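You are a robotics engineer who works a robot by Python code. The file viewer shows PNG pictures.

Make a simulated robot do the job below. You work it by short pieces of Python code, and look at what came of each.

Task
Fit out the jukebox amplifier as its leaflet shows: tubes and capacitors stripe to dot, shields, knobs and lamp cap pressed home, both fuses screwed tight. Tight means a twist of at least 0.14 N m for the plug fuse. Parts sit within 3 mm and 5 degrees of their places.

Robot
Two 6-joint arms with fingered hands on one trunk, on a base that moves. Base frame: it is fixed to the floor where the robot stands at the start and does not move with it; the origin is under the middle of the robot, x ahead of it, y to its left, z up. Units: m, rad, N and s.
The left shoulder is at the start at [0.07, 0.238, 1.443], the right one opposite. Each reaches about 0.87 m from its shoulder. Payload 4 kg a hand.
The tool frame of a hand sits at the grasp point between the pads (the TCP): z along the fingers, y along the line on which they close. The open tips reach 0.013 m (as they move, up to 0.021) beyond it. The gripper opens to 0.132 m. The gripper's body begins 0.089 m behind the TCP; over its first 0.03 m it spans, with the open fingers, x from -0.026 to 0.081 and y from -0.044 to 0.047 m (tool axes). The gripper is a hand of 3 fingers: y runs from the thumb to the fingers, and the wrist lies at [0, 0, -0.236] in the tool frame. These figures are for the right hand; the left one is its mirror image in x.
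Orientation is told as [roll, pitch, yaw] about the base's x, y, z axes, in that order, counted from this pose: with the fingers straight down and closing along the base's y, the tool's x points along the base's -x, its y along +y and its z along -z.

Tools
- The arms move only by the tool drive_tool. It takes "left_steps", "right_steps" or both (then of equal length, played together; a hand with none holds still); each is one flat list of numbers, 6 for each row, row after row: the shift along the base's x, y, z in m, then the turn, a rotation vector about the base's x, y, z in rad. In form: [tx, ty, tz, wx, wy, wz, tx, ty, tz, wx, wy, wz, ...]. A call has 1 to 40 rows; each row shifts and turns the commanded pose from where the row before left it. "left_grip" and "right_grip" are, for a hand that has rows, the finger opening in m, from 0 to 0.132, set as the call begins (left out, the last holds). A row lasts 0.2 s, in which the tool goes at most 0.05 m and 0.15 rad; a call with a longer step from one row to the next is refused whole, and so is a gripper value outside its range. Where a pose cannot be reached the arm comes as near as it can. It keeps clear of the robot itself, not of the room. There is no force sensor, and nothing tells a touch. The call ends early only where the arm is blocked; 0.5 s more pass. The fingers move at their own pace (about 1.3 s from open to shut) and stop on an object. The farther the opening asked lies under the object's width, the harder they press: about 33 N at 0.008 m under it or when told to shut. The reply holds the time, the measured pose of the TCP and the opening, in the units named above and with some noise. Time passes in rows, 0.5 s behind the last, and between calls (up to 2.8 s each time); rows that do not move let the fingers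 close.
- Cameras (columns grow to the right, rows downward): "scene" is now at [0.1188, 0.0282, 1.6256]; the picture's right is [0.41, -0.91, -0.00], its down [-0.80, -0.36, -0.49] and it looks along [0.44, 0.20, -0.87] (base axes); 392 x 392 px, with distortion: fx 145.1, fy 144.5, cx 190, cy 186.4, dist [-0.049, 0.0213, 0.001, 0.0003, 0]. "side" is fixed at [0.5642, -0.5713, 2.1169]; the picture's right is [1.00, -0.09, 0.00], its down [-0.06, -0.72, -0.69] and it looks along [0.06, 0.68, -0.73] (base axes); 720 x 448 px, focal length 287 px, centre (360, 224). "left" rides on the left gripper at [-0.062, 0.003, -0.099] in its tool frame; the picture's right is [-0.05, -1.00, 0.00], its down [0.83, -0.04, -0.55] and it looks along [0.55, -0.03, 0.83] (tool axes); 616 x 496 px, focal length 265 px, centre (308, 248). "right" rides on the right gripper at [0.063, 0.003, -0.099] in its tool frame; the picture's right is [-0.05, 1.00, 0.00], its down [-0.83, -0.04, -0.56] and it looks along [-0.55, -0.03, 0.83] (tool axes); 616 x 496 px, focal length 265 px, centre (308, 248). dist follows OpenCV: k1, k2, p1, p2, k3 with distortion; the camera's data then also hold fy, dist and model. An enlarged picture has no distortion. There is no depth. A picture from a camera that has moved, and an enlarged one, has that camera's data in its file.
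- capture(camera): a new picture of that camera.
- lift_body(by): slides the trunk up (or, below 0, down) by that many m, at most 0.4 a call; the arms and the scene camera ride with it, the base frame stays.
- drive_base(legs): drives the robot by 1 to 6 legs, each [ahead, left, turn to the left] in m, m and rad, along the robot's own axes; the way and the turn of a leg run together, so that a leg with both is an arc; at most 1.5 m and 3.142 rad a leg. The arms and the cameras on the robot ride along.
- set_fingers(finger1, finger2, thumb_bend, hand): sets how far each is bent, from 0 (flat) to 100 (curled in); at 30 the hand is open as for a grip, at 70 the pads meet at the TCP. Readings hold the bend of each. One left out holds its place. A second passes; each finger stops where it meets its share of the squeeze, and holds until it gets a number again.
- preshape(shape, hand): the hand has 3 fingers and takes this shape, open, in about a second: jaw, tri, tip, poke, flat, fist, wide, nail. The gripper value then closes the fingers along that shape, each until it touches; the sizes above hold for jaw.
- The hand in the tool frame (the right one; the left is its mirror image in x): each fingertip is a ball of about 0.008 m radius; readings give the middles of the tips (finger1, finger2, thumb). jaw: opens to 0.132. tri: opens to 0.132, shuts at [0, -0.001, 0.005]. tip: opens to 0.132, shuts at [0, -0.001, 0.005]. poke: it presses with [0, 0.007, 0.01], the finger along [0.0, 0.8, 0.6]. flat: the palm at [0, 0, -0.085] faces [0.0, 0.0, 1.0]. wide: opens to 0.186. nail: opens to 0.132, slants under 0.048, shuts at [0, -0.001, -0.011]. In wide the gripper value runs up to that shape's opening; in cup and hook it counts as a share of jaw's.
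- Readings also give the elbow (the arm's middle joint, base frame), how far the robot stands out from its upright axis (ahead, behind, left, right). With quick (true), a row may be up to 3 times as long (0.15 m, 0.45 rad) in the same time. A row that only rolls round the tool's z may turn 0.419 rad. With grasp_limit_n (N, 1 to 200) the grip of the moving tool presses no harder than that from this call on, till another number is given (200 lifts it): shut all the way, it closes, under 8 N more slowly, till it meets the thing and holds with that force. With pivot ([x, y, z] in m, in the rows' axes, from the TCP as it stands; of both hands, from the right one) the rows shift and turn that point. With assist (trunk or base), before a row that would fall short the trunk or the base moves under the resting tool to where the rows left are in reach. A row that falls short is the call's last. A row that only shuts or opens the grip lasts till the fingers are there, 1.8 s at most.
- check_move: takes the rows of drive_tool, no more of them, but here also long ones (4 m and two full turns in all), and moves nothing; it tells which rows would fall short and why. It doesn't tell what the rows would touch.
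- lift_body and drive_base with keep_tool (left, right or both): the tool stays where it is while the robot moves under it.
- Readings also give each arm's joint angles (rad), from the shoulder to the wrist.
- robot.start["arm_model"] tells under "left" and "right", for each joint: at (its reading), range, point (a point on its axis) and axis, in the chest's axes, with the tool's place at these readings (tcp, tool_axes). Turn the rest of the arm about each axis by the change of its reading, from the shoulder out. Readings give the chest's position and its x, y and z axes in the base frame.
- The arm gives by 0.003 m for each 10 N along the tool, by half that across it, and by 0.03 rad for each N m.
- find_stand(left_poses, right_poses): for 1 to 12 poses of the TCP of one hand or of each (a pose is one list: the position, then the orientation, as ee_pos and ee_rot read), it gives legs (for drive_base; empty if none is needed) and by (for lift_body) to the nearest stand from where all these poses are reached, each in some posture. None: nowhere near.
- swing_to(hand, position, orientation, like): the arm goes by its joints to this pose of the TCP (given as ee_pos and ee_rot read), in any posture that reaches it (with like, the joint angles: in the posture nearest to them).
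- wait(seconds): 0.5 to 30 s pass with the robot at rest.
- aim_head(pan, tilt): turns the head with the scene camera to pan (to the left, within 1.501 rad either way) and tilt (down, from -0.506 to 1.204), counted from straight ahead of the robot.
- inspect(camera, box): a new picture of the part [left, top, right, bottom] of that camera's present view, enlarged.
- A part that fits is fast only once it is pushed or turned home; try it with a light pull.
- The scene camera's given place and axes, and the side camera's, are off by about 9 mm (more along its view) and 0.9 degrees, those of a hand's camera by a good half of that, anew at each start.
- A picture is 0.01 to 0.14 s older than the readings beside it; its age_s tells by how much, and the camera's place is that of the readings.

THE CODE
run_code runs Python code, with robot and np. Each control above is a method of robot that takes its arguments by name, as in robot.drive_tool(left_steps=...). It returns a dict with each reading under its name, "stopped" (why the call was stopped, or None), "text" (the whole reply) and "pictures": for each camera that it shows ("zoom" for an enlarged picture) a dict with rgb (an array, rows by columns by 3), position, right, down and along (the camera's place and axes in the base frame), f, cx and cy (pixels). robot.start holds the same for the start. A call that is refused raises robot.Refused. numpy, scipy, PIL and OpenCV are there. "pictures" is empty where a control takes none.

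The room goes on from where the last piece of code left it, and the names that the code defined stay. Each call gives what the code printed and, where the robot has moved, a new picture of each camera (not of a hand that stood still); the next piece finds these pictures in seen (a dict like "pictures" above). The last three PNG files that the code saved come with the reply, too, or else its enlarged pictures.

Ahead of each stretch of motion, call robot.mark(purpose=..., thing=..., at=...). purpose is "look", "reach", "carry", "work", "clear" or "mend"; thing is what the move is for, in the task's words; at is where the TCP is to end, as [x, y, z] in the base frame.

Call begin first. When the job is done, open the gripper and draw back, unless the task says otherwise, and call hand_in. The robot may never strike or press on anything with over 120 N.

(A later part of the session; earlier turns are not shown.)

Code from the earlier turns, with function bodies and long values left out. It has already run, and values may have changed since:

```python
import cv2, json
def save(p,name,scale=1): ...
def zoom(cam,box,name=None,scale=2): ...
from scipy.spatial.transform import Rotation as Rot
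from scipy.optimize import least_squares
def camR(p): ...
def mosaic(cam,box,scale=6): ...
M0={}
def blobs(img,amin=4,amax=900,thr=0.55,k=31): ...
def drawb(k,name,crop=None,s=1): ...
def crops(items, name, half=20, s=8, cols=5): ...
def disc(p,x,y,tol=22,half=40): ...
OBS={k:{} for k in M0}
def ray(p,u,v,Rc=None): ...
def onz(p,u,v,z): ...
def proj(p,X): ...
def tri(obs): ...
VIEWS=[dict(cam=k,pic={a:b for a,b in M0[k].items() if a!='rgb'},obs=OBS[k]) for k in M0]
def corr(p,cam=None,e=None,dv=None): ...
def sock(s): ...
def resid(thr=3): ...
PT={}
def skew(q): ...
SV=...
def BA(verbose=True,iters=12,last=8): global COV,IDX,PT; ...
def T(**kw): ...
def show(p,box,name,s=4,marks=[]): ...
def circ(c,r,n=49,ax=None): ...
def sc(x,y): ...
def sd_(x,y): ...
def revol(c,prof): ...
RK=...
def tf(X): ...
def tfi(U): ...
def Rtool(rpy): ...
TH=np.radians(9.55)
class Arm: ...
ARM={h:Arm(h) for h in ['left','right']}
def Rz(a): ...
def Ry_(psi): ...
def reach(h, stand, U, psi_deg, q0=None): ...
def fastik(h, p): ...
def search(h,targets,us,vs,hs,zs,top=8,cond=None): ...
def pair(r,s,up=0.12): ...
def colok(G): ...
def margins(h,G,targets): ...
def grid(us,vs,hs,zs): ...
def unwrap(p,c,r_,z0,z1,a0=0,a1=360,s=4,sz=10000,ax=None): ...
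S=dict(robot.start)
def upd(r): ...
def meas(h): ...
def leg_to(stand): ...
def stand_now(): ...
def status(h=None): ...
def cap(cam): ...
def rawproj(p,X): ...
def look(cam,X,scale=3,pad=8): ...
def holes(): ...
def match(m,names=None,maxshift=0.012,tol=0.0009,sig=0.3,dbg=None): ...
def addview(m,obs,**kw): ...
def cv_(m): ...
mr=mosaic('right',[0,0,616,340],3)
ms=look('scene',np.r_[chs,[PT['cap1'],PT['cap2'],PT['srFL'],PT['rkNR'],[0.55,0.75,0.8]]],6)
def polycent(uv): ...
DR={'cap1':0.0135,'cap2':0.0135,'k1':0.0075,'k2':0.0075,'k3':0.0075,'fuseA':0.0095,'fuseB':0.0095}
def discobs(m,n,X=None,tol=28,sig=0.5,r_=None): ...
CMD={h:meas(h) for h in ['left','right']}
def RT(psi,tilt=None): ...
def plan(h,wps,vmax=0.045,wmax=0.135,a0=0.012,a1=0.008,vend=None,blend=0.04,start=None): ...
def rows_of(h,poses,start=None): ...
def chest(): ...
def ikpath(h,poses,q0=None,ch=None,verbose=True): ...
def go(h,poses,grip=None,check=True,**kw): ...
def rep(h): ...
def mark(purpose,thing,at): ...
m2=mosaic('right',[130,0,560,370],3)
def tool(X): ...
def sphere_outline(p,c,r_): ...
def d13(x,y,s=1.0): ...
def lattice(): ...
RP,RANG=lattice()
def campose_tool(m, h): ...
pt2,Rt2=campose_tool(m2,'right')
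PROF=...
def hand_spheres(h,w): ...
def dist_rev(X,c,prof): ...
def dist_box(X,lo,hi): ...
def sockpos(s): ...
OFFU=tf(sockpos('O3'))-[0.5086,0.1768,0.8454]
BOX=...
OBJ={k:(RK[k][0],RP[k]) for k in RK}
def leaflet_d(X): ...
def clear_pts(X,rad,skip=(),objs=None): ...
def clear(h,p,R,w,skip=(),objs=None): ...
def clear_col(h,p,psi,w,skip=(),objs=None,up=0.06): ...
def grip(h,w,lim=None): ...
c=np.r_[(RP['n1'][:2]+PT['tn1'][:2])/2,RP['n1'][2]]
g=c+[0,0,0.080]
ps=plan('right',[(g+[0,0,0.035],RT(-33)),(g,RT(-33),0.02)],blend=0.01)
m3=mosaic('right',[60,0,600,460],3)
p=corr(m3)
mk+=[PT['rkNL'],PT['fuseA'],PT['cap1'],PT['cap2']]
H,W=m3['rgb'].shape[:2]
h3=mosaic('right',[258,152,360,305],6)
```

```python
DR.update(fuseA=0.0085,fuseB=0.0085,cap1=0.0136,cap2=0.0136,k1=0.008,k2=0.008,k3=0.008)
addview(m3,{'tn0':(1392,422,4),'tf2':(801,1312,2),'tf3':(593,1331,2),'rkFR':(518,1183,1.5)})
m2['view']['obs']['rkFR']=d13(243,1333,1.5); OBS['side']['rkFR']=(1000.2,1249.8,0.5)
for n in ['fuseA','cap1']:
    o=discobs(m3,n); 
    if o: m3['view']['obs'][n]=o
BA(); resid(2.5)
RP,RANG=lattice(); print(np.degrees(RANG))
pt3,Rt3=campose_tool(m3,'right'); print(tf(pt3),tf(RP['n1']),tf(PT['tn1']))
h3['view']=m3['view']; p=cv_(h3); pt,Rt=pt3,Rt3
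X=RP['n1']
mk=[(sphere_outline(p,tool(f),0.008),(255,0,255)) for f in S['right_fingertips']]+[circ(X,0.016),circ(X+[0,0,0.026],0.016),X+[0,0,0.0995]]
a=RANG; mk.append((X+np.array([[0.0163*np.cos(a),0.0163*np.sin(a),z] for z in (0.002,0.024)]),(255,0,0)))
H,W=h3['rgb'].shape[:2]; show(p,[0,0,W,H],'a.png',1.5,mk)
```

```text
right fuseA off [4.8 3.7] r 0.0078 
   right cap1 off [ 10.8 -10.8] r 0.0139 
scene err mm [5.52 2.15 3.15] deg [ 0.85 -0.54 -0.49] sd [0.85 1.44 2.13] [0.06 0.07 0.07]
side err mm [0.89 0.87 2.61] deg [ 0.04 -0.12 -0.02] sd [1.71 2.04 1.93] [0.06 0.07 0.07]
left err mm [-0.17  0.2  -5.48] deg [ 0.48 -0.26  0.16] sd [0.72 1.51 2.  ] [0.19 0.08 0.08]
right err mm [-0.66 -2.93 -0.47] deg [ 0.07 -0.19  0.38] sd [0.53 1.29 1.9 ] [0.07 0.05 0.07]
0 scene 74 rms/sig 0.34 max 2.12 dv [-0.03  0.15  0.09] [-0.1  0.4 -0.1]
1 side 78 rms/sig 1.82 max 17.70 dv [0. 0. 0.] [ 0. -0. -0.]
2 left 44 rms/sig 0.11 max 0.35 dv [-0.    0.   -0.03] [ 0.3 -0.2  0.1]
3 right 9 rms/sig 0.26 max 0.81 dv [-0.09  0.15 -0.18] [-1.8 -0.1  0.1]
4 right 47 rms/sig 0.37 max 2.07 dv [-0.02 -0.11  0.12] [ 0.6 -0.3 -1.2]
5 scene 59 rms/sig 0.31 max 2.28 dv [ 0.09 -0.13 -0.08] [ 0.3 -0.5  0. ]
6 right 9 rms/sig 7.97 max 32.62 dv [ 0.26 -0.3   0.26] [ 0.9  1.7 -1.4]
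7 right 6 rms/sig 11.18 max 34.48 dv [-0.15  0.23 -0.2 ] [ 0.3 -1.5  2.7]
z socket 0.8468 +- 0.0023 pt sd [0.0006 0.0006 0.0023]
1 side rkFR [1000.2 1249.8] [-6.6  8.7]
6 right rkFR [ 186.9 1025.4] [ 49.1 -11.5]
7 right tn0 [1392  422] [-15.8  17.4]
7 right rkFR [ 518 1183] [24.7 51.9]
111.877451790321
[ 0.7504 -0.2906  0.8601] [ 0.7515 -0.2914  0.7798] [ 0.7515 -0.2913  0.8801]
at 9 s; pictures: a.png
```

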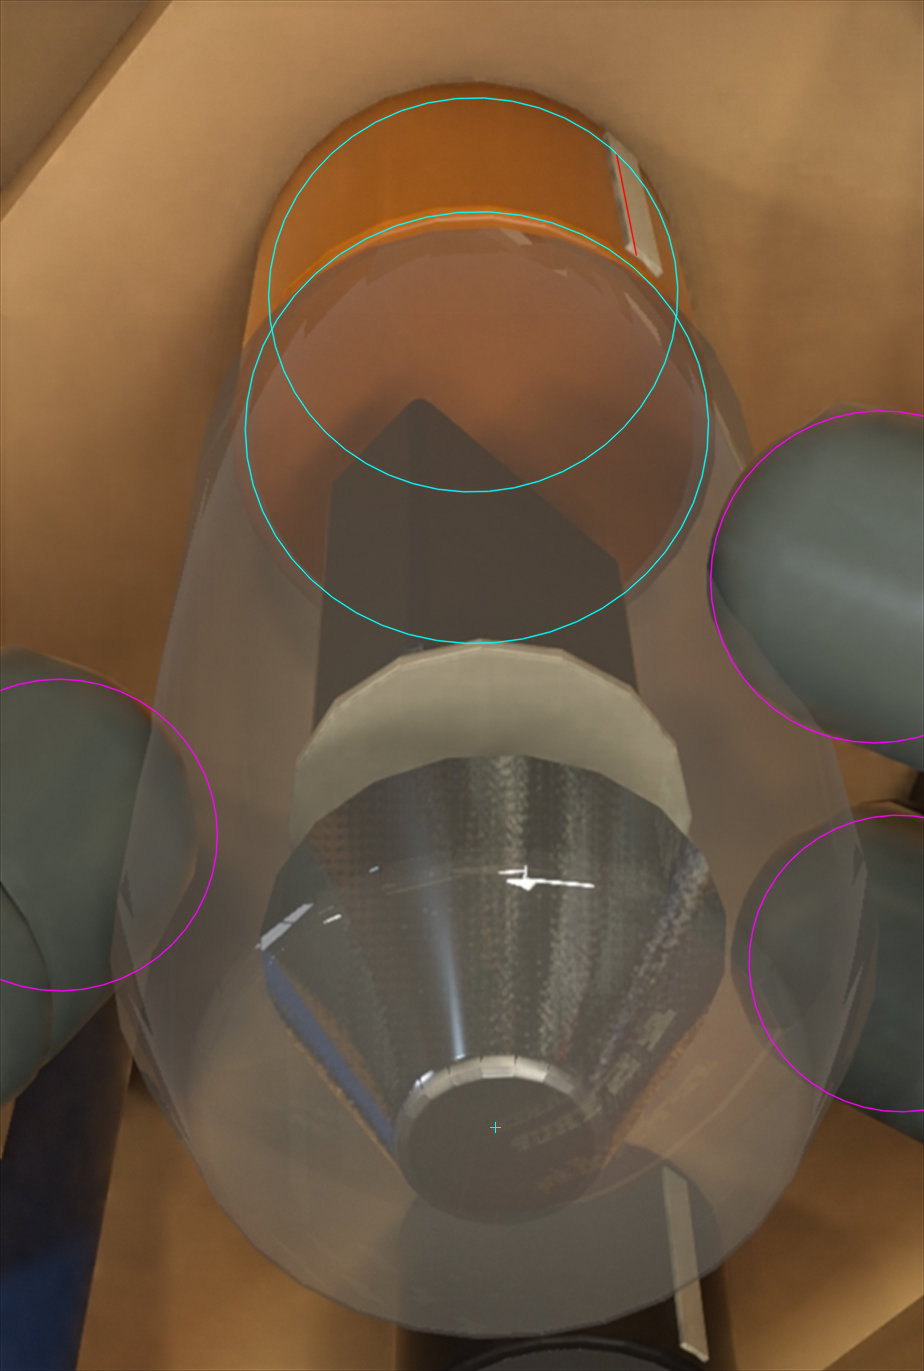

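```python
for m in (m2,m3): m['view']['obs'].pop('rkFR')
PT.pop('rkFR')
BA(); resid(2)
RP,RANG=lattice()
p=cv_(m3); pt,Rt=campose_tool(m3,'right')
mk=[]
for k in ['n0','n1','f2','f3']:
    X=RP[k]; mk+=[circ(X,0.016),circ(X+[0,0,0.026],0.016),PT['t'+k],circ(PT['t'+k],0.0055 if RK[k][0]=='out' else 0.0035)]
mk+=[np.array([PT['rkNL'],PT['rkNR']]),circ(PT['fuseA'],0.008),circ(PT['cap1'],0.0136),circ(PT['cap2'],0.0136)]
H,W=m3['rgb'].shape[:2]; show(p,[0,0,W,H],'a.png',1,mk)
```

```text
scene err mm [5.57 2.17 3.19] deg [ 0.85 -0.55 -0.51] sd [0.85 1.44 2.13] [0.06 0.07 0.07]
side err mm [1.06 0.12 2.58] deg [ 0.01 -0.13 -0.04] sd [1.71 2.04 1.93] [0.06 0.07 0.07]
left err mm [-0.21  0.19 -5.33] deg [ 0.48 -0.24  0.15] sd [0.72 1.51 2.  ] [0.19 0.08 0.08]
right err mm [-0.69 -2.89 -0.32] deg [ 0.09 -0.19  0.39] sd [0.53 1.29 1.9 ] [0.07 0.05 0.07]
0 scene 74 rms/sig 0.33 max 2.19 dv [-0.06  0.13  0.09] [-0.1  0.5 -0.2]
1 side 77 rms/sig 0.33 max 1.69 dv [0. 0. 0.] [ 0. -0. -0.]
2 left 44 rms/sig 0.10 max 0.34 dv [-0.    0.   -0.03] [ 0.3 -0.2  0.1]
3 right 9 rms/sig 0.30 max 1.01 dv [-0.09  0.16 -0.17] [-2.1  0.1 -0.1]
4 right 47 rms/sig 0.36 max 2.02 dv [-0.03 -0.09  0.1 ] [ 0.5 -0.  -1.6]
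5 scene 59 rms/sig 0.31 max 2.24 dv [ 0.11 -0.11 -0.08] [ 0.3 -0.6  0.1]
6 right 8 rms/sig 1.04 max 2.08 dv [ 0.3  -0.31  0.17] [ 0.6  1.4 -1. ]
7 right 5 rms/sig 1.95 max 4.28 dv [-0.2   0.22 -0.09] [ 1.  -1.5  3. ]
z socket 0.8466 +- 0.0023 pt sd [0.0006 0.0006 0.0023]
0 scene tf3 [1196.6  271. ] [ 1.5 -1.1]
4 right tf1 [290 538] [-0.6  3. ]
5 scene k3 [413.8 538.8] [-0.4  1.1]
6 right fuseA [134.3  92.8] [-0.5  1. ]
7 right tn0 [1392  422] [-13.8  17.1]
at 9 s; pictures: a.png
```

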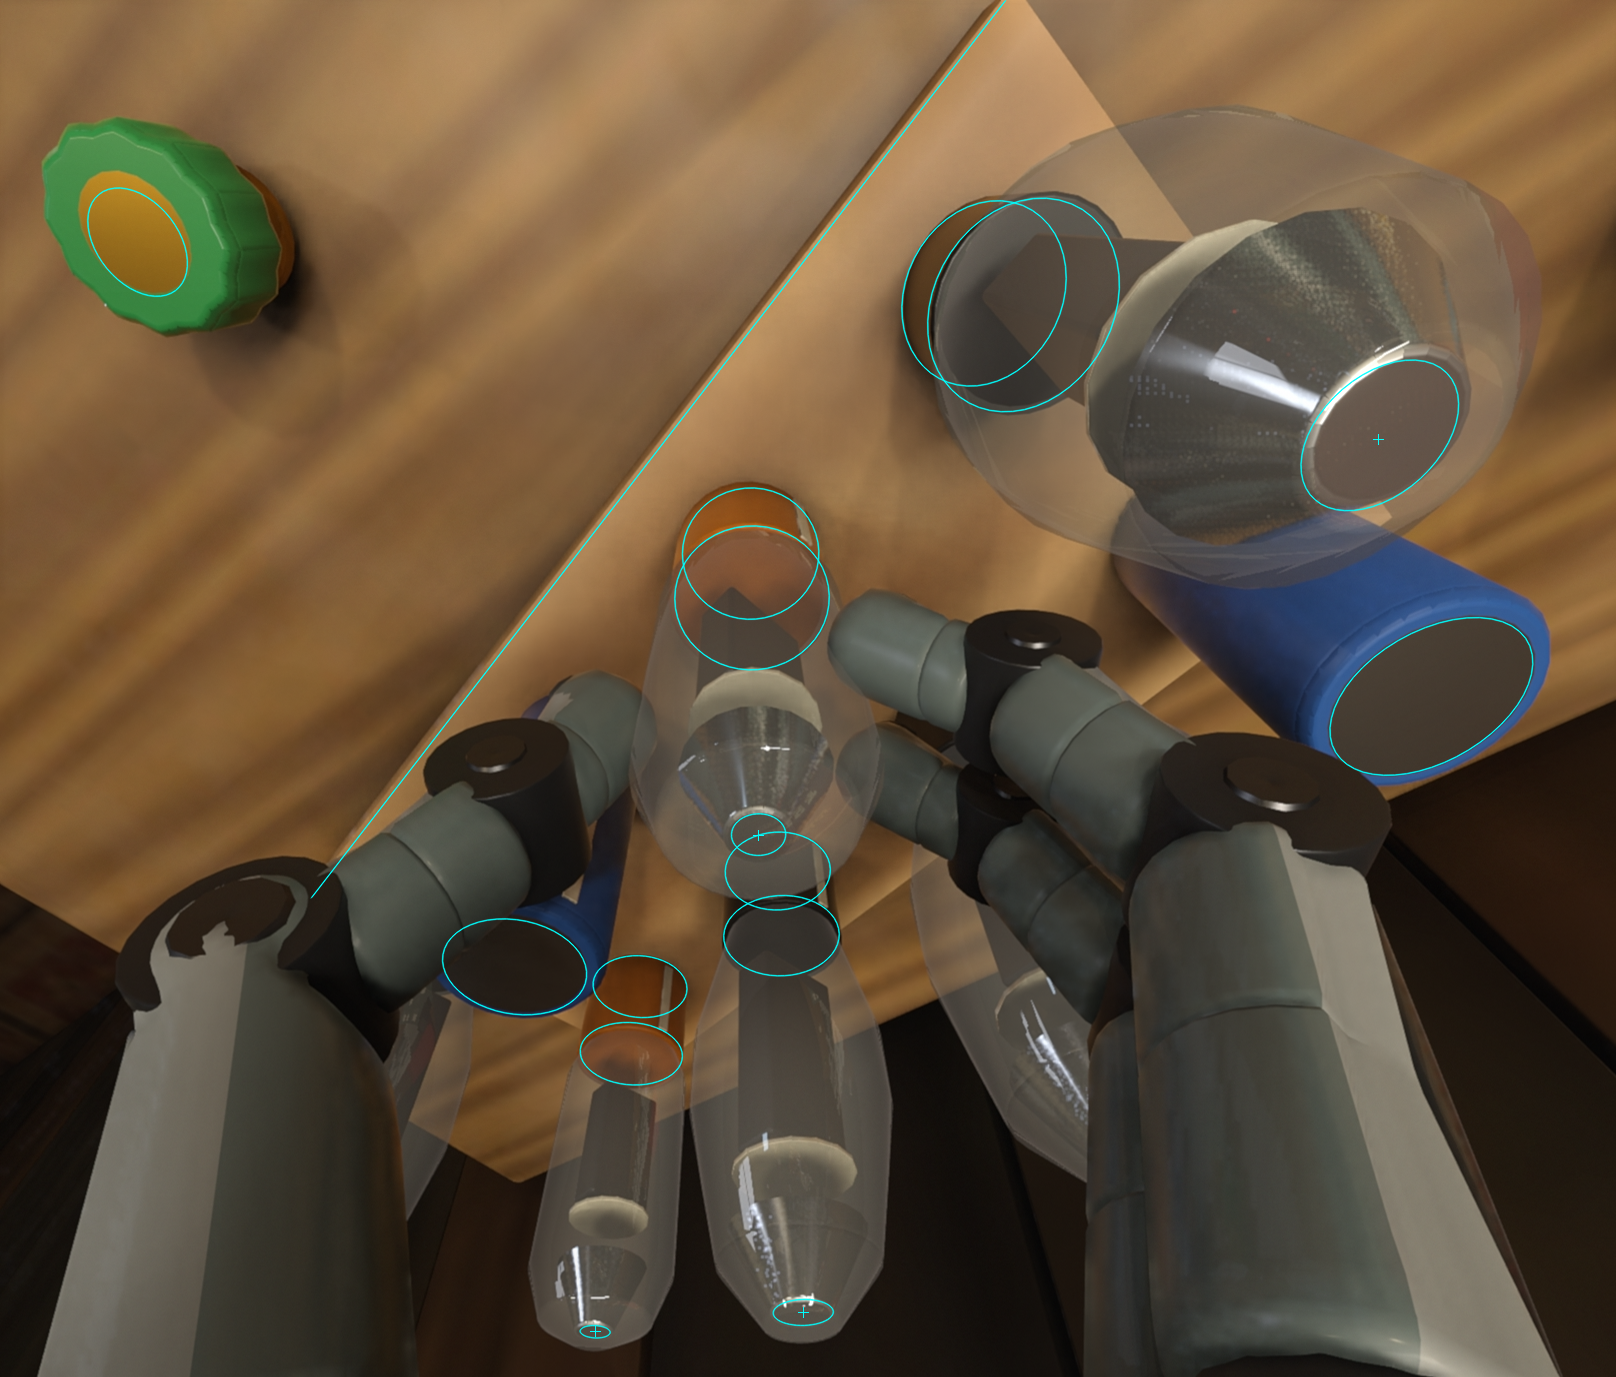

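```python
def smooth(m,s=1.0):
    k='sm%.1f'%s
    if k not in m: m[k]=cv2.GaussianBlur(m['rgb'].astype(np.float32),(0,0),s)
    return m[k]
def edges(m,uv,nrm,rng,s=1.0,fn=None):
    t=np.arange(-rng,rng+0.01,0.25); P=uv[:,None,:]+t[None,:,None]*nrm[:,None,:]-0.5
    I=cv2.remap(smooth(m,s),P[...,0].astype(np.float32),P[...,1].astype(np.float32),cv2.INTER_CUBIC)
    dI=(I[:,4:]-I[:,:-4]); tt=t[2:-2]
    G=np.linalg.norm(dI,axis=2) if fn is None else np.maximum(fn(I[:,4:])-fn(I[:,:-4]),0)
    Gw=G*np.exp(-0.5*(tt/(rng*0.9))**2); j=Gw.argmax(1); out=[]
    for i,jj in enumerate(j):
        a,b=max(jj-6,0),min(jj+7,len(tt)); w=np.maximum(G[i,a:b]-0.6*G[i,jj],0)+1e-9; out.append((tt[a:b]*w).sum()/w.sum())
    return uv+np.array(out)[:,None]*nrm,G[np.arange(len(j)),j]
def arc(c,r_,a0=0,a1=360,n=60,ax=None):
    a=np.radians(np.linspace(a0,a1,n,endpoint=(a1-a0<360))); N=np.stack([np.cos(a),np.sin(a),0*a],1); Tn=np.stack([-np.sin(a),np.cos(a),0*a],1)
    if ax is not None: N=N@ax.T; Tn=Tn@ax.T
    return np.asarray(c)+r_*N,N,Tn
def imnormals(p,X,N,Tn):
    uv=proj(p,X); t=proj(p,X+1e-4*Tn)-uv; n=np.c_[t[:,1],-t[:,0]]; n/=np.linalg.norm(n,axis=1)[:,None]
    sg=np.sign(((proj(p,X+1e-4*N)-uv)*n).sum(1)); return uv,n*sg[:,None]
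def fitcirc(m,X,r_,a0=0,a1=360,rng=(0.003,0.0015,0.0006),free_r=True,p=None,fn=None,s=1.0):
    p=p or cv_(m); X=np.array(X,float); ppm=m['f']/((X-p['position'])@p['along']); x=np.array([X[0],X[1],r_])*1000
    for rg in rng:
        P,N,Tn=arc([x[0]/1000,x[1]/1000,X[2]],x[2]/1000,a0,a1); uv,n=imnormals(p,P,N,Tn)
        e,g=edges(m,uv,n,max(rg*ppm,2.0),s,fn); w=np.minimum(g/np.median(g),1)
        f=lambda y: np.r_[((proj(p,arc([y[0]/1000,y[1]/1000,X[2]],y[2]/1000,a0,a1)[0])-e)*n).sum(1)*w,(y[2]-r_*1000)*(0.01 if free_r else 1000)]
        s_=least_squares(f,x,loss='cauchy',f_scale=0.7); x=s_.x
    return np.array([x[0]/1000,x[1]/1000,X[2]]),x[2]/1000,np.median(np.abs(s_.fun[:-1]))
def discobs(m,n,X=None,r_=None,sig=0.5,**kw):
    p=cv_(m); X=PT[n] if X is None else X; r_=r_ or DR[n]
    c0=proj(p,X); H,W=m['rgb'].shape[:2]
    if not(0<c0[0]<W and 0<c0[1]<H): return None
    c,rr,e=fitcirc(m,X,r_,**kw); uv=proj(p,c); ok=abs(rr/r_-1)<0.12 and e<0.8
    print('  ',m['cam'],n,'off mm',np.round((c-X)[:2]*1000,2),'r %.4f e %.2f'%(rr,e),'' if ok else 'REJECT')
    return (uv[0],uv[1],sig) if ok else None
for k in M0: M0[k]['view']=[v for v in VIEWS[:4] if v['cam']==k][0]
DR.update(fuseA=0.0088,fuseB=0.0088)
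for m in [M0['scene'],M0['side'],M0['right'],mr,ms,m2,m3]:
    for n in ['fuseA','cap1','cap2','k2','k3','fuseB']:
        if n in m['view']['obs']:
            o=discobs(m,n,rng=(0.0015,0.0008,0.0006),sig=0.4)
            if o: m['view']['obs'][n]=o
            elif n=='k3': m['view']['obs'].pop(n)
BA(); resid(2); RP,RANG=lattice()
```

```text
scene fuseA off mm [-0.13 -0.16] r 0.0086 e 0.02 
   scene cap1 off mm [ 0.64 -0.13] r 0.0137 e 0.19 
   scene cap2 off mm [ 0.15 -0.02] r 0.0137 e 0.17 
   scene k2 off mm [ 0.05 -0.07] r 0.0084 e 0.02 
   scene fuseB off mm [ 0.04 -0.07] r 0.0086 e 0.03 
   side fuseA off mm [-0.21  0.15] r 0.0090 e 0.03 
   side cap1 off mm [ 0.82 -0.36] r 0.0141 e 0.08 
   side cap2 off mm [0.1 0.1] r 0.0141 e 0.10 
   side k2 off mm [0.   0.07] r 0.0087 e 0.02 
   side k3 off mm [-0.22 -0.18] r 0.0088 e 0.04 
   side fuseB off mm [0.15 0.16] r 0.0086 e 0.03 
   right fuseA off mm [-0.02 -0.01] r 0.0086 e 0.04 
   right cap2 off mm [-0.06 -0.19] r 0.0135 e 0.08 
   right cap1 off mm [ 0.27 -0.13] r 0.0137 e 0.06 
   right cap2 off mm [-0.07  0.06] r 0.0138 e 0.08 
   right k2 off mm [0.06 0.09] r 0.0085 e 0.06 
   right k3 off mm [-0.1  -0.25] r 0.0088 e 0.03 
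   scene fuseA off mm [-0.01 -0.13] r 0.0088 e 0.03 
   scene cap1 off mm [ 0.09 -0.  ] r 0.0137 e 0.07 
   scene cap2 off mm [-0.03  0.04] r 0.0137 e 0.10 
   scene k2 off mm [-0.11 -0.02] r 0.0085 e 0.03 
   scene k3 off mm [ 0.2  -0.56] r 0.0086 e 0.04 
   right fuseA off mm [ 0.36 -0.38] r 0.0090 e 0.09 
   right fuseA off mm [-1.18  0.75] r 0.0090 e 0.12 
   right cap1 off mm [-0.06  0.  ] r 0.0138 e 0.18 
scene err mm [5.23 2.08 3.32] deg [ 0.86 -0.54 -0.52] sd [0.83 1.42 2.12] [0.06 0.07 0.07]
side err mm [1.08 0.47 2.92] deg [ 0.04 -0.13 -0.04] sd [1.65 2.   1.92] [0.06 0.07 0.06]
left err mm [-0.62  0.16 -5.46] deg [ 0.48 -0.25  0.15] sd [0.71 1.51 2.  ] [0.19 0.08 0.08]
right err mm [-0.34 -2.63 -0.28] deg [ 0.09 -0.18  0.35] sd [0.51 1.29 1.9 ] [0.06 0.05 0.07]
0 scene 74 rms/sig 0.32 max 2.18 dv [0.02 0.13 0.06] [-0.2  0.2 -0. ]
1 side 77 rms/sig 0.25 max 1.06 dv [0. 0. 0.] [ 0. -0. -0.]
2 left 44 rms/sig 0.11 max 0.34 dv [-0.01  0.   -0.03] [ 0.3 -0.2  0.1]
3 right 9 rms/sig 0.21 max 0.52 dv [-0.07  0.17 -0.16] [-1.8  0.1  0.1]
4 right 47 rms/sig 0.27 max 1.93 dv [-0.13 -0.02  0.09] [ 0.4 -0.5 -0.9]
5 scene 59 rms/sig 0.22 max 0.61 dv [ 0.03 -0.11 -0.05] [ 0.4 -0.4 -0.1]
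6 right 8 rms/sig 0.39 max 0.91 dv [ 0.52 -0.64 -0.25] [1.6 1.  0.6]
7 right 5 rms/sig 0.65 max 1.60 dv [-0.33  0.46  0.32] [-0.  -0.7  0.4]
z socket 0.8467 +- 0.0023 pt sd [0.0006 0.0006 0.0023]
0 scene tf3 [1196.6  271. ] [ 1.5 -1.2]
at 9 s; pictures: none, as the robot has not moved
```

```python
for h in ('left','right'): SV[h]=np.array([.0005]*3+[.0015]*3)
HELD={'left':None,'right':None}
def held_spheres(t,gz,pin=0.018):
    pr=np.array(PROF[t]); zs=np.arange(0.004,pr[-1,1],0.008); rs=np.interp(zs,pr[:,1],pr[:,0]); sp=[]
    for z,r_ in zip(zs,rs):
        for a in np.arange(0,360,45): sp.append([(r_-0.004)*np.cos(np.radians(a)),(r_-0.004)*np.sin(np.radians(a)),gz-z,0.004])
    if pin:
        for a in np.arange(0,360,90): sp.append([0.007*np.cos(np.radians(a)),0.007*np.sin(np.radians(a)),gz+pin-0.002,0.002])
    return np.array(sp)
def arm_spheres(h,q,ch=None):
    c,Rb=ch or chest(); x,R,P,A=ARM[h].fk(q); el,wr=P[2],P[4]; sp=[]
    for t in np.linspace(0,1,7): sp.append([*(el*(1-t)+wr*t),0.06 if t<0.4 else 0.048])
    for t in (0.5,0.75): sp.append([*(P[1]*(1-t)+el*t),0.055])
    for z in (-0.14,-0.18): sp.append([*(x+R[:,2]*z),0.042])
    sp=np.array(sp); sp[:,:3]=sp[:,:3]@Rb.T+c; return sp
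def pathclear(h,poses,w,held=None,skip=(),trim=(0,0)):
    mm,em,Q=ikpath(h,poses,verbose=False); out=[]
    hs=hand_spheres(h,w)
    for i,((p,R),q) in enumerate(zip(poses,Q)):
        a=clear_pts(hs[:,:3]@R.T+p,hs[:,3],skip); b=(9,None)
        if held is not None: b=clear_pts(held[:,:3]@R.T+p,held[:,3],skip)
        s=arm_spheres(h,q); c=clear_pts(s[:,:3],s[:,3],skip); out.append((a,b,c))
    for j,nm in enumerate(['hand','held','arm']):
        i=min(range(len(out)),key=lambda i:out[i][j][0] if (j!=1 or trim[0]<=i<len(out)-trim[1]) else 9)
        if out[i][j][1]: print('  clearance',nm,'%.4f %s'%out[i][j],'row',i,'of',len(out))
OFFU=tf(sockpos('O3'))-[0.5086,0.1768,0.8454]
OBJ.update({k:(RK[k][0],RP[k]) for k in RK}); del OBJ['n1']
pt3,Rt3=campose_tool(m3,'right')
gz=pt3[2]-RP['n1'][2]; print('grip height',gz)
PSI_P=-33+(189.55-np.degrees(RANG))
hov=sockpos('R1')+[0,0,gz+0.027]
p0=CMD['right'][0]
ps=plan('right',[(p0+[0,0,0.03],CMD['right'][1],0.015),(p0+tfi([-0.02,-0.005,0.15]),None),(tfi([0.63,0.06,1.0]),None),(hov+[0,0,0.03],RT(PSI_P)),(hov,RT(PSI_P))],blend=[0.006,0.05,0.1,0.03])
ikpath('right',ps); pathclear('right',ps,0.03,held_spheres('rect',gz),trim=(3,0))
mark('carry','rectifier tube',sockpos('R1')+[0,0,gz])
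r=go('right',ps); print(S['right_fingertips'])
```

```text
grip height 0.07958556464677635
rows 21 joint margins [0.67 0.27 0.83 1.38 0.09 1.5 ] ik err 0.0000 q end [ 0.64 -0.13  0.97 -0.11 -1.62 -1.5 ]
  clearance hand 0.0119 n0 row 0 of 21
  clearance held 0.0155 trafoR row 11 of 21
  clearance arm 0.0863 n0 row 0 of 21
rows 21 joint margins [0.67 0.27 0.83 1.38 0.09 1.5 ] ik err 0.0000 q end [ 0.64 -0.13  0.97 -0.11 -1.62 -1.5 ]
right U [0.5956 0.2112 0.9548] meas-cmd mm [0.3 0.2 1.5] deg [ 0.28  0.04 -0.27] w 0.0264 chest z 1.4429 t 15.0
[[0.0117, 0.0196, 0.0051], [-0.0117, 0.0217, 0.0052], [-0.0002, -0.0213, 0.0043]]
at 15 s; pictures: scene, right, side
```

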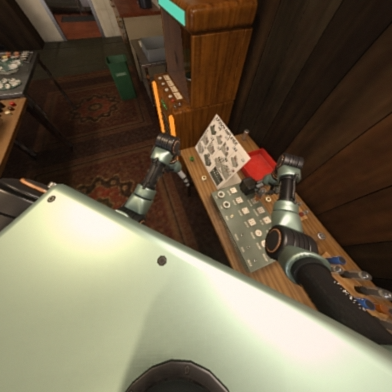

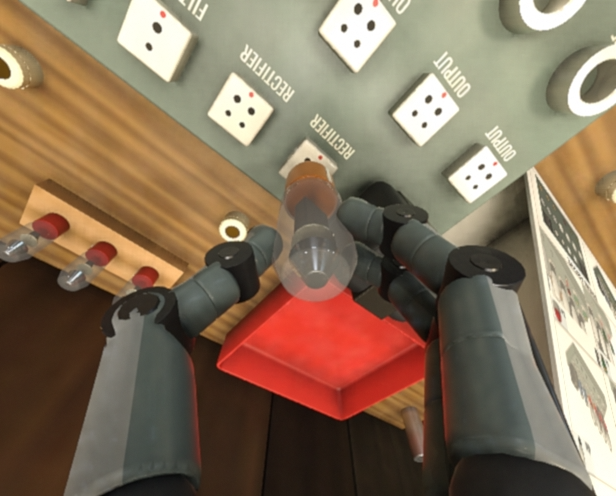

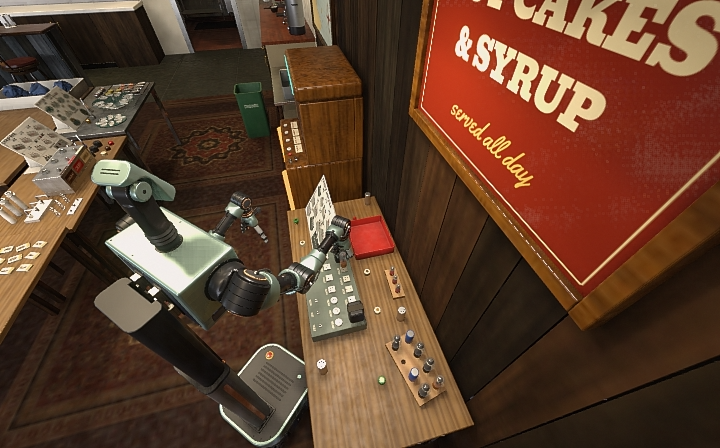

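```python
m4=mosaic('right',[0,0,616,260],3)
o=match(m4); addview(m4,o)
ob=discobs(m4,'k2',sig=0.4)
if ob: o['k2']=ob
BA(last=3); resid(2)
h4=mosaic('right',[258,130,360,305],6); h4['view']=m4['view']
s4=look('scene',[sockpos('R1')+[0,0,0.05],sockpos('O3'),sockpos('R2')],6); d4=look('side',[sockpos('R1')+[0,0,0.05],sockpos('O3'),sockpos('R2')],6)
d4['view']=M0['side']['view']
save(h4,'a.png',1.3); save(s4,'b.png',3); save(d4,'c.png',2)
```

```text
right matched 24 of 28 shift mm [ 0.34 -0.3 ]
   right k2 off mm [-1.48  0.02] r 0.0087 e 0.05 
scene err mm [4.75 2.14 3.41] deg [ 0.83 -0.53 -0.55] sd [0.82 1.41 2.09] [0.06 0.07 0.07]
side err mm [ 1.32 -0.01  2.9 ] deg [ 0.01 -0.15 -0.06] sd [1.67 2.02 1.97] [0.06 0.07 0.07]
left err mm [-0.79  0.66 -4.52] deg [ 0.59 -0.2   0.13] sd [0.81 1.5  2.01] [0.16 0.1  0.1 ]
right err mm [-0.48 -2.59 -0.26] deg [ 0.1  -0.18  0.3 ] sd [0.62 1.32 1.92] [0.07 0.06 0.07]
6 right 8 rms/sig 0.34 max 0.74 dv [ 0.67 -0.81 -0.13] [1.4 1.  0.5]
7 right 5 rms/sig 0.54 max 1.21 dv [-0.28  0.43  0.55] [ 0.6 -0.7  0.6]
8 right 25 rms/sig 0.12 max 0.40 dv [-0.26  0.22 -0.56] [-0.4 -0.1  0.5]
z socket 0.8461 +- 0.0023 pt sd [0.0006 0.0006 0.0023]
0 scene tf3 [1196.6  271. ] [ 1.5 -1.1]
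at 15 s; pictures: a.png, b.png, c.png
```

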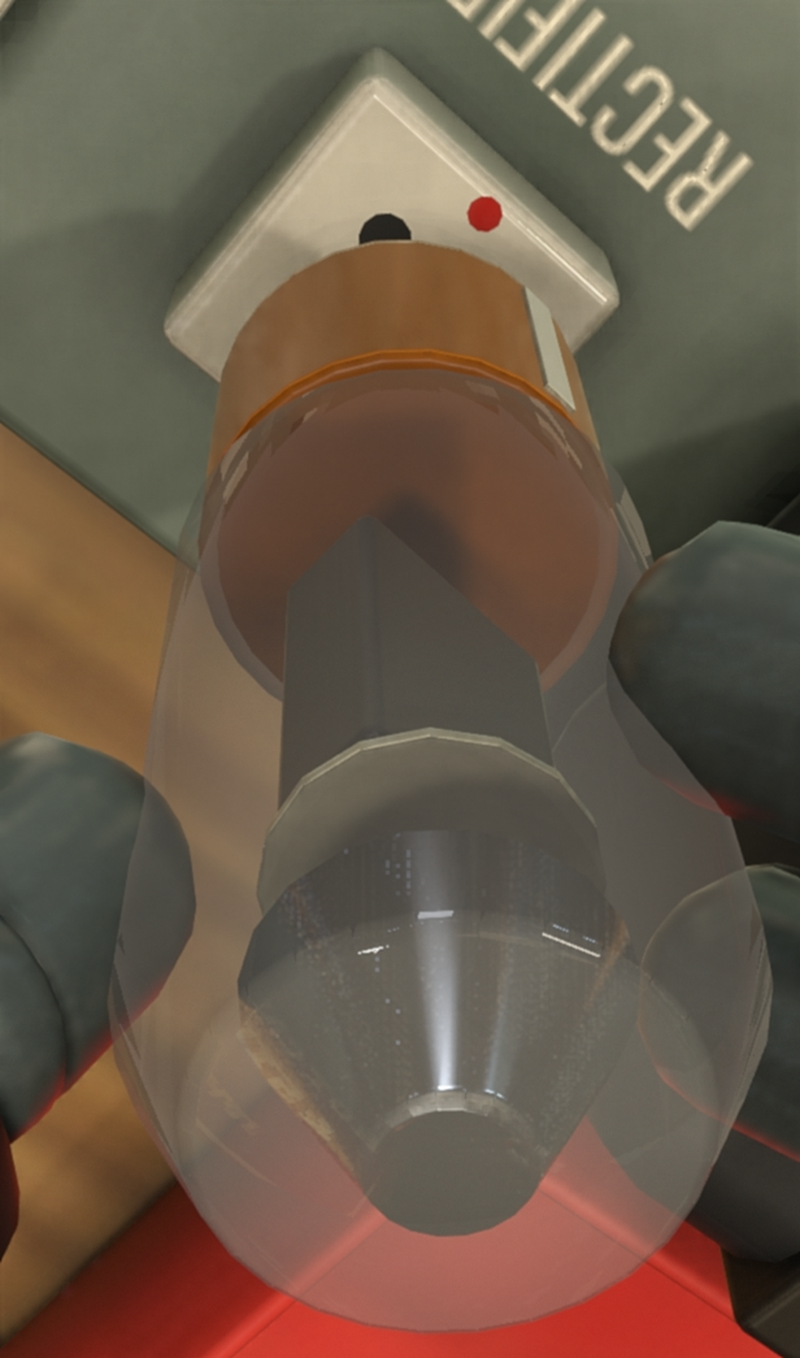

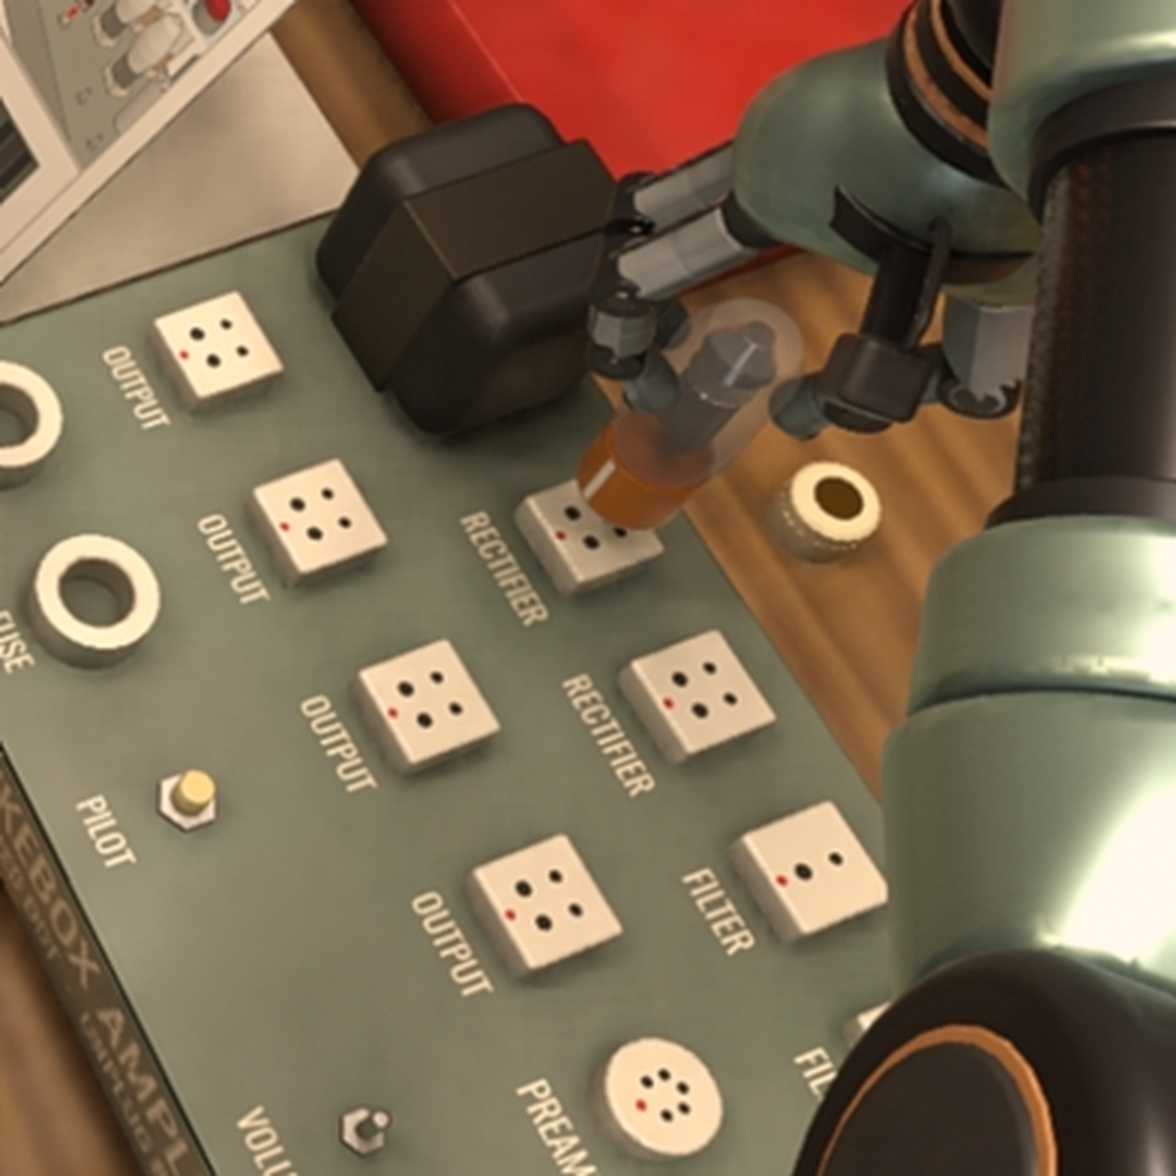

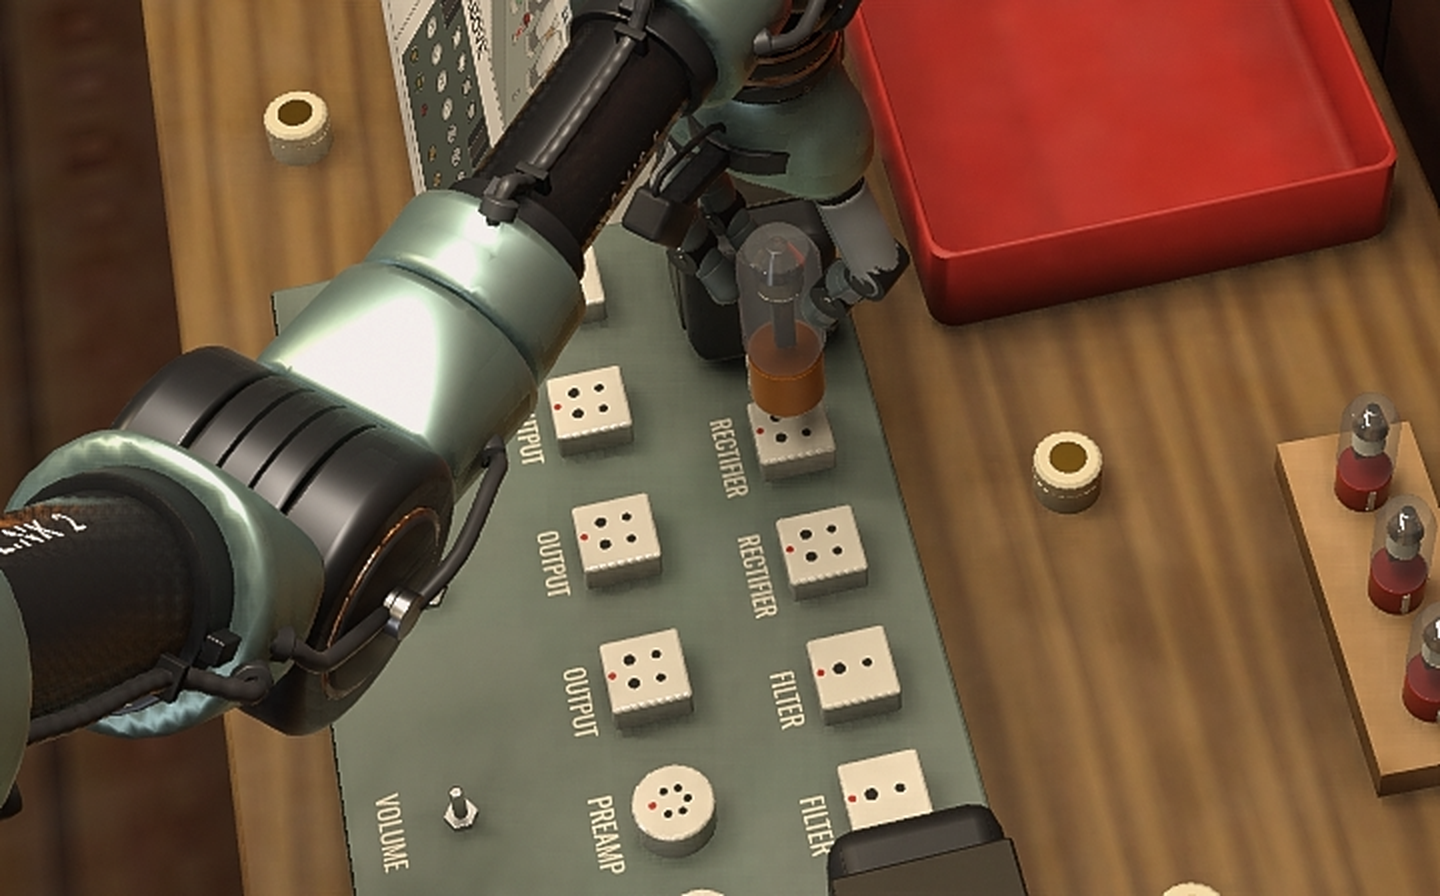

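```python
def addscene(m):
    o=match(m)
    if len(o)>=6:
        v=addview(m,o); refine(m)
def refine(m,sv=None):
    v=m['view']; ns=[n for n in v['obs'] if n in PT]; X=np.array([PT[n] for n in ns]); ob=np.array([v['obs'][n] for n in ns]); sv=SV[m['cam']]*1.5 if sv is None else sv
    s=least_squares(lambda e: np.r_[((proj(corr(v['pic'],v['cam'],dv=e*1e-3),X)-ob[:,:2])/ob[:,2:]).ravel(),e*1e-3/sv],np.zeros(6),loss='soft_l1',f_scale=3)
    v['dv']=s.x*1e-3; print('  refine',m['cam'],len(ns),'dv',np.round(s.x,2),'rms %.2f'%np.sqrt(np.mean(s.fun[:-6]**2)))
addscene(s4)
def axes_of(tx,ty): return Rot.from_rotvec([tx,ty,0]).as_matrix()
def feat_pts(p,c,A,f):
    # f=(kind,r,z,...) ; near: arc facing the camera ; far ; full ; sil: outline of a cylinder from z to z2
    d=A.T@(p['position']-c); az=np.degrees(np.arctan2(d[1],d[0])); D=np.hypot(d[0],d[1])
    if f[0]=='sil':
        h=np.degrees(np.arccos(f[1]/D)); out=[[],[],[]]
        for sg in (-1,1):
            a=np.radians(az+sg*h); N=A@np.array([np.cos(a),np.sin(a),0])
            for z in np.linspace(f[2],f[3],8): out[0].append(c+A[:,2]*z+f[1]*N); out[1].append(N); out[2].append(A[:,2])
        return [np.array(o) for o in out]
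    a0,a1={'near':(az-f[3],az+f[3]),'far':(az+180-f[3],az+180+f[3]),'full':(0,360)}[f[0]] if f[0]!='rng' else (az+f[3],az+f[4])
    return arc(c+A[:,2]*f[2],f[1],a0,a1,30,A)
def fitpart(vf,c0,sz=0.0005,st=0.02,rng=(0.002,0.001,0.0005),t0=(0,0),verbose=True):
    # vf: list of (mosaic, features, weight)
    x0=np.r_[np.array(c0)*1000,np.array(t0)*100]; x=x0.copy(); ps=[cv_(m) for m,_,_ in vf]
    pose=lambda y:(y[:3]/1000,axes_of(y[3]/100,y[4]/100))
    for rg in rng:
        c,A=pose(x); E=[]
        for (m,fs,wv),p in zip(vf,ps):
            for f in fs:
                P,N,Tn=feat_pts(p,c,A,f); uv,n=imnormals(p,P,N,Tn); ppm=m['f']/((P.mean(0)-p['position'])@p['along'])
                e,g=edges(m,uv,n,max(rg*ppm,2.0)); E.append((p,f,e,n,np.minimum(g/np.median(g),1)*wv,m))
        def res(y):
            c,A=pose(y); return np.concatenate([((proj(p,feat_pts(p,c,A,f)[0])-e)*n).sum(1)*w for p,f,e,n,w,m in E]+[[(y[2]-x0[2])/(sz*1000)*2],(y[3:]-x0[3:])/(st*100)])
        x=least_squares(res,x,loss='cauchy',f_scale=1.0).x
    c,A=pose(x)
    if verbose:
        for p,f,e,n,w,m in E:
            r_=((e-proj(p,feat_pts(p,c,A,f)[0]))*n).sum(1); ppm=m['f']/((c+A[:,2]*f[2]-p['position'])@p['along'])
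            print('   ',m['cam'],f,'mean out %.2f mm, spread %.2f mm'%(np.median(r_)/ppm*1000,np.median(np.abs(r_-np.median(r_)))/ppm*1000))
    return c,A
def drawfit(m,c,A,fs,name,s=1.3,extra=[],box=None):
    p=cv_(m); mk=list(extra)
    for f in fs:
        P=feat_pts(p,c,A,f)[0]
        mk+=[P[:8],P[8:]] if f[0]=='sil' else [P]
    H,W=m['rgb'].shape[:2]; return show(p,box or [0,0,W,H],name,s,mk)
# dimensions from the view in the rack
for nm,r_,z,a0,a1 in [('rim',0.0165,0,-70,35),('mica',0.0105,0.078,-80,80),('getter',0.0038,0.1003,0,360)]:
    p=cv_(h3); d=p['position']-RP['n1']; az=np.degrees(np.arctan2(d[1],d[0]))
    c,rr,e=fitcirc(h3,RP['n1']+[0,0,z],r_,az-a1,az-a0,rng=(0.0015,0.0007,0.0004)); print(nm,(c-RP['n1'])*1000,rr,e)
FE={'rect':{'hand':[('rng',0.0165,0,-35,72),('sil',0.0165,0.004,0.018),('near',0.0105,0.078,75),('far',0.0038,0.1003,80)],'far':[('near',0.0165,0,80),('sil',0.0165,0.003,0.022)]}}
c3,A3=fitpart([(h3,FE['rect']['hand'],1)],RP['n1'],sz=0.0001); print((c3-RP['n1'])*1000,np.degrees(A3[:2,2]))
pt4,Rt4=campose_tool(m4,'right'); c0=pt4+Rt4@(Rt3.T@(c3-pt3))
c4,A4=fitpart([(h4,FE['rect']['hand'],1)],c0,sz=0.0001); print('hand only',tf(c4-sockpos('R1'))*1000,np.degrees(tf(A4[:,2])[:2]),'pred',tf(c0-sockpos('R1'))*1000)
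c4,A4=fitpart([(h4,FE['rect']['hand'],1),(s4,FE['rect']['far'],3),(d4,FE['rect']['far'],3)],c0,sz=0.002); print('all',tf(c4-sockpos('R1'))*1000,np.degrees(tf(A4[:,2])[:2]))
drawfit(h4,c4,A4,FE['rect']['hand'],'a.png')
zz=zoom('side',[385,335,435,385]); save(zz,'b.png',1.5)
```

```text
scene matched 35 of 42 shift mm [0.65 0.57]
  refine scene 35 dv [-0.11 -0.06 -0.07  0.64 -0.53  0.18] rms 0.19
rim [-0.9981 -0.6762  0.    ] 0.016464743748712204 0.2657365063157897
mica [-2.4292  0.6404 78.    ] 0.00985956983973413 0.48155878413556297
getter [  0.2487  -0.4249 100.3   ] 0.004152439091802331 0.5469321461347004
    right ('rng', 0.0165, 0, -35, 72) mean out -0.01 mm, spread 0.07 mm
    right ('sil', 0.0165, 0.004, 0.018) mean out -0.37 mm, spread 0.08 mm
    right ('near', 0.0105, 0.078, 75) mean out -0.08 mm, spread 0.15 mm
    right ('far', 0.0038, 0.1003, 80) mean out 0.02 mm, spread 0.05 mm
[-2.7356  0.3923  8.2557] [-2.0571  1.2468]
    right ('rng', 0.0165, 0, -35, 72) mean out -0.00 mm, spread 0.07 mm
    right ('sil', 0.0165, 0.004, 0.018) mean out -0.24 mm, spread 0.16 mm
    right ('near', 0.0105, 0.078, 75) mean out 0.05 mm, spread 0.21 mm
    right ('far', 0.0038, 0.1003, 80) mean out 0.06 mm, spread 0.15 mm
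hand only [-2.5492 -0.5448 38.0232] [1.6302 0.2606] pred [-0.4648 -0.7091 38.0174]
    right ('rng', 0.0165, 0, -35, 72) mean out -0.05 mm, spread 0.06 mm
    right ('sil', 0.0165, 0.004, 0.018) mean out -0.03 mm, spread 0.06 mm
    right ('near', 0.0105, 0.078, 75) mean out 0.16 mm, spread 0.20 mm
    right ('far', 0.0038, 0.1003, 80) mean out 0.10 mm, spread 0.16 mm
    scene ('near', 0.0165, 0, 80) mean out 0.41 mm, spread 0.29 mm
    scene ('sil', 0.0165, 0.003, 0.022) mean out -0.16 mm, spread 0.10 mm
    side ('near', 0.0165, 0, 80) mean out 0.59 mm, spread 0.12 mm
    side ('sil', 0.0165, 0.003, 0.022) mean out 0.12 mm, spread 0.55 mm
all [-0.903   0.4221 30.4671] [4.0462 3.1377]
at 15 s; pictures: a.png, b.png
```

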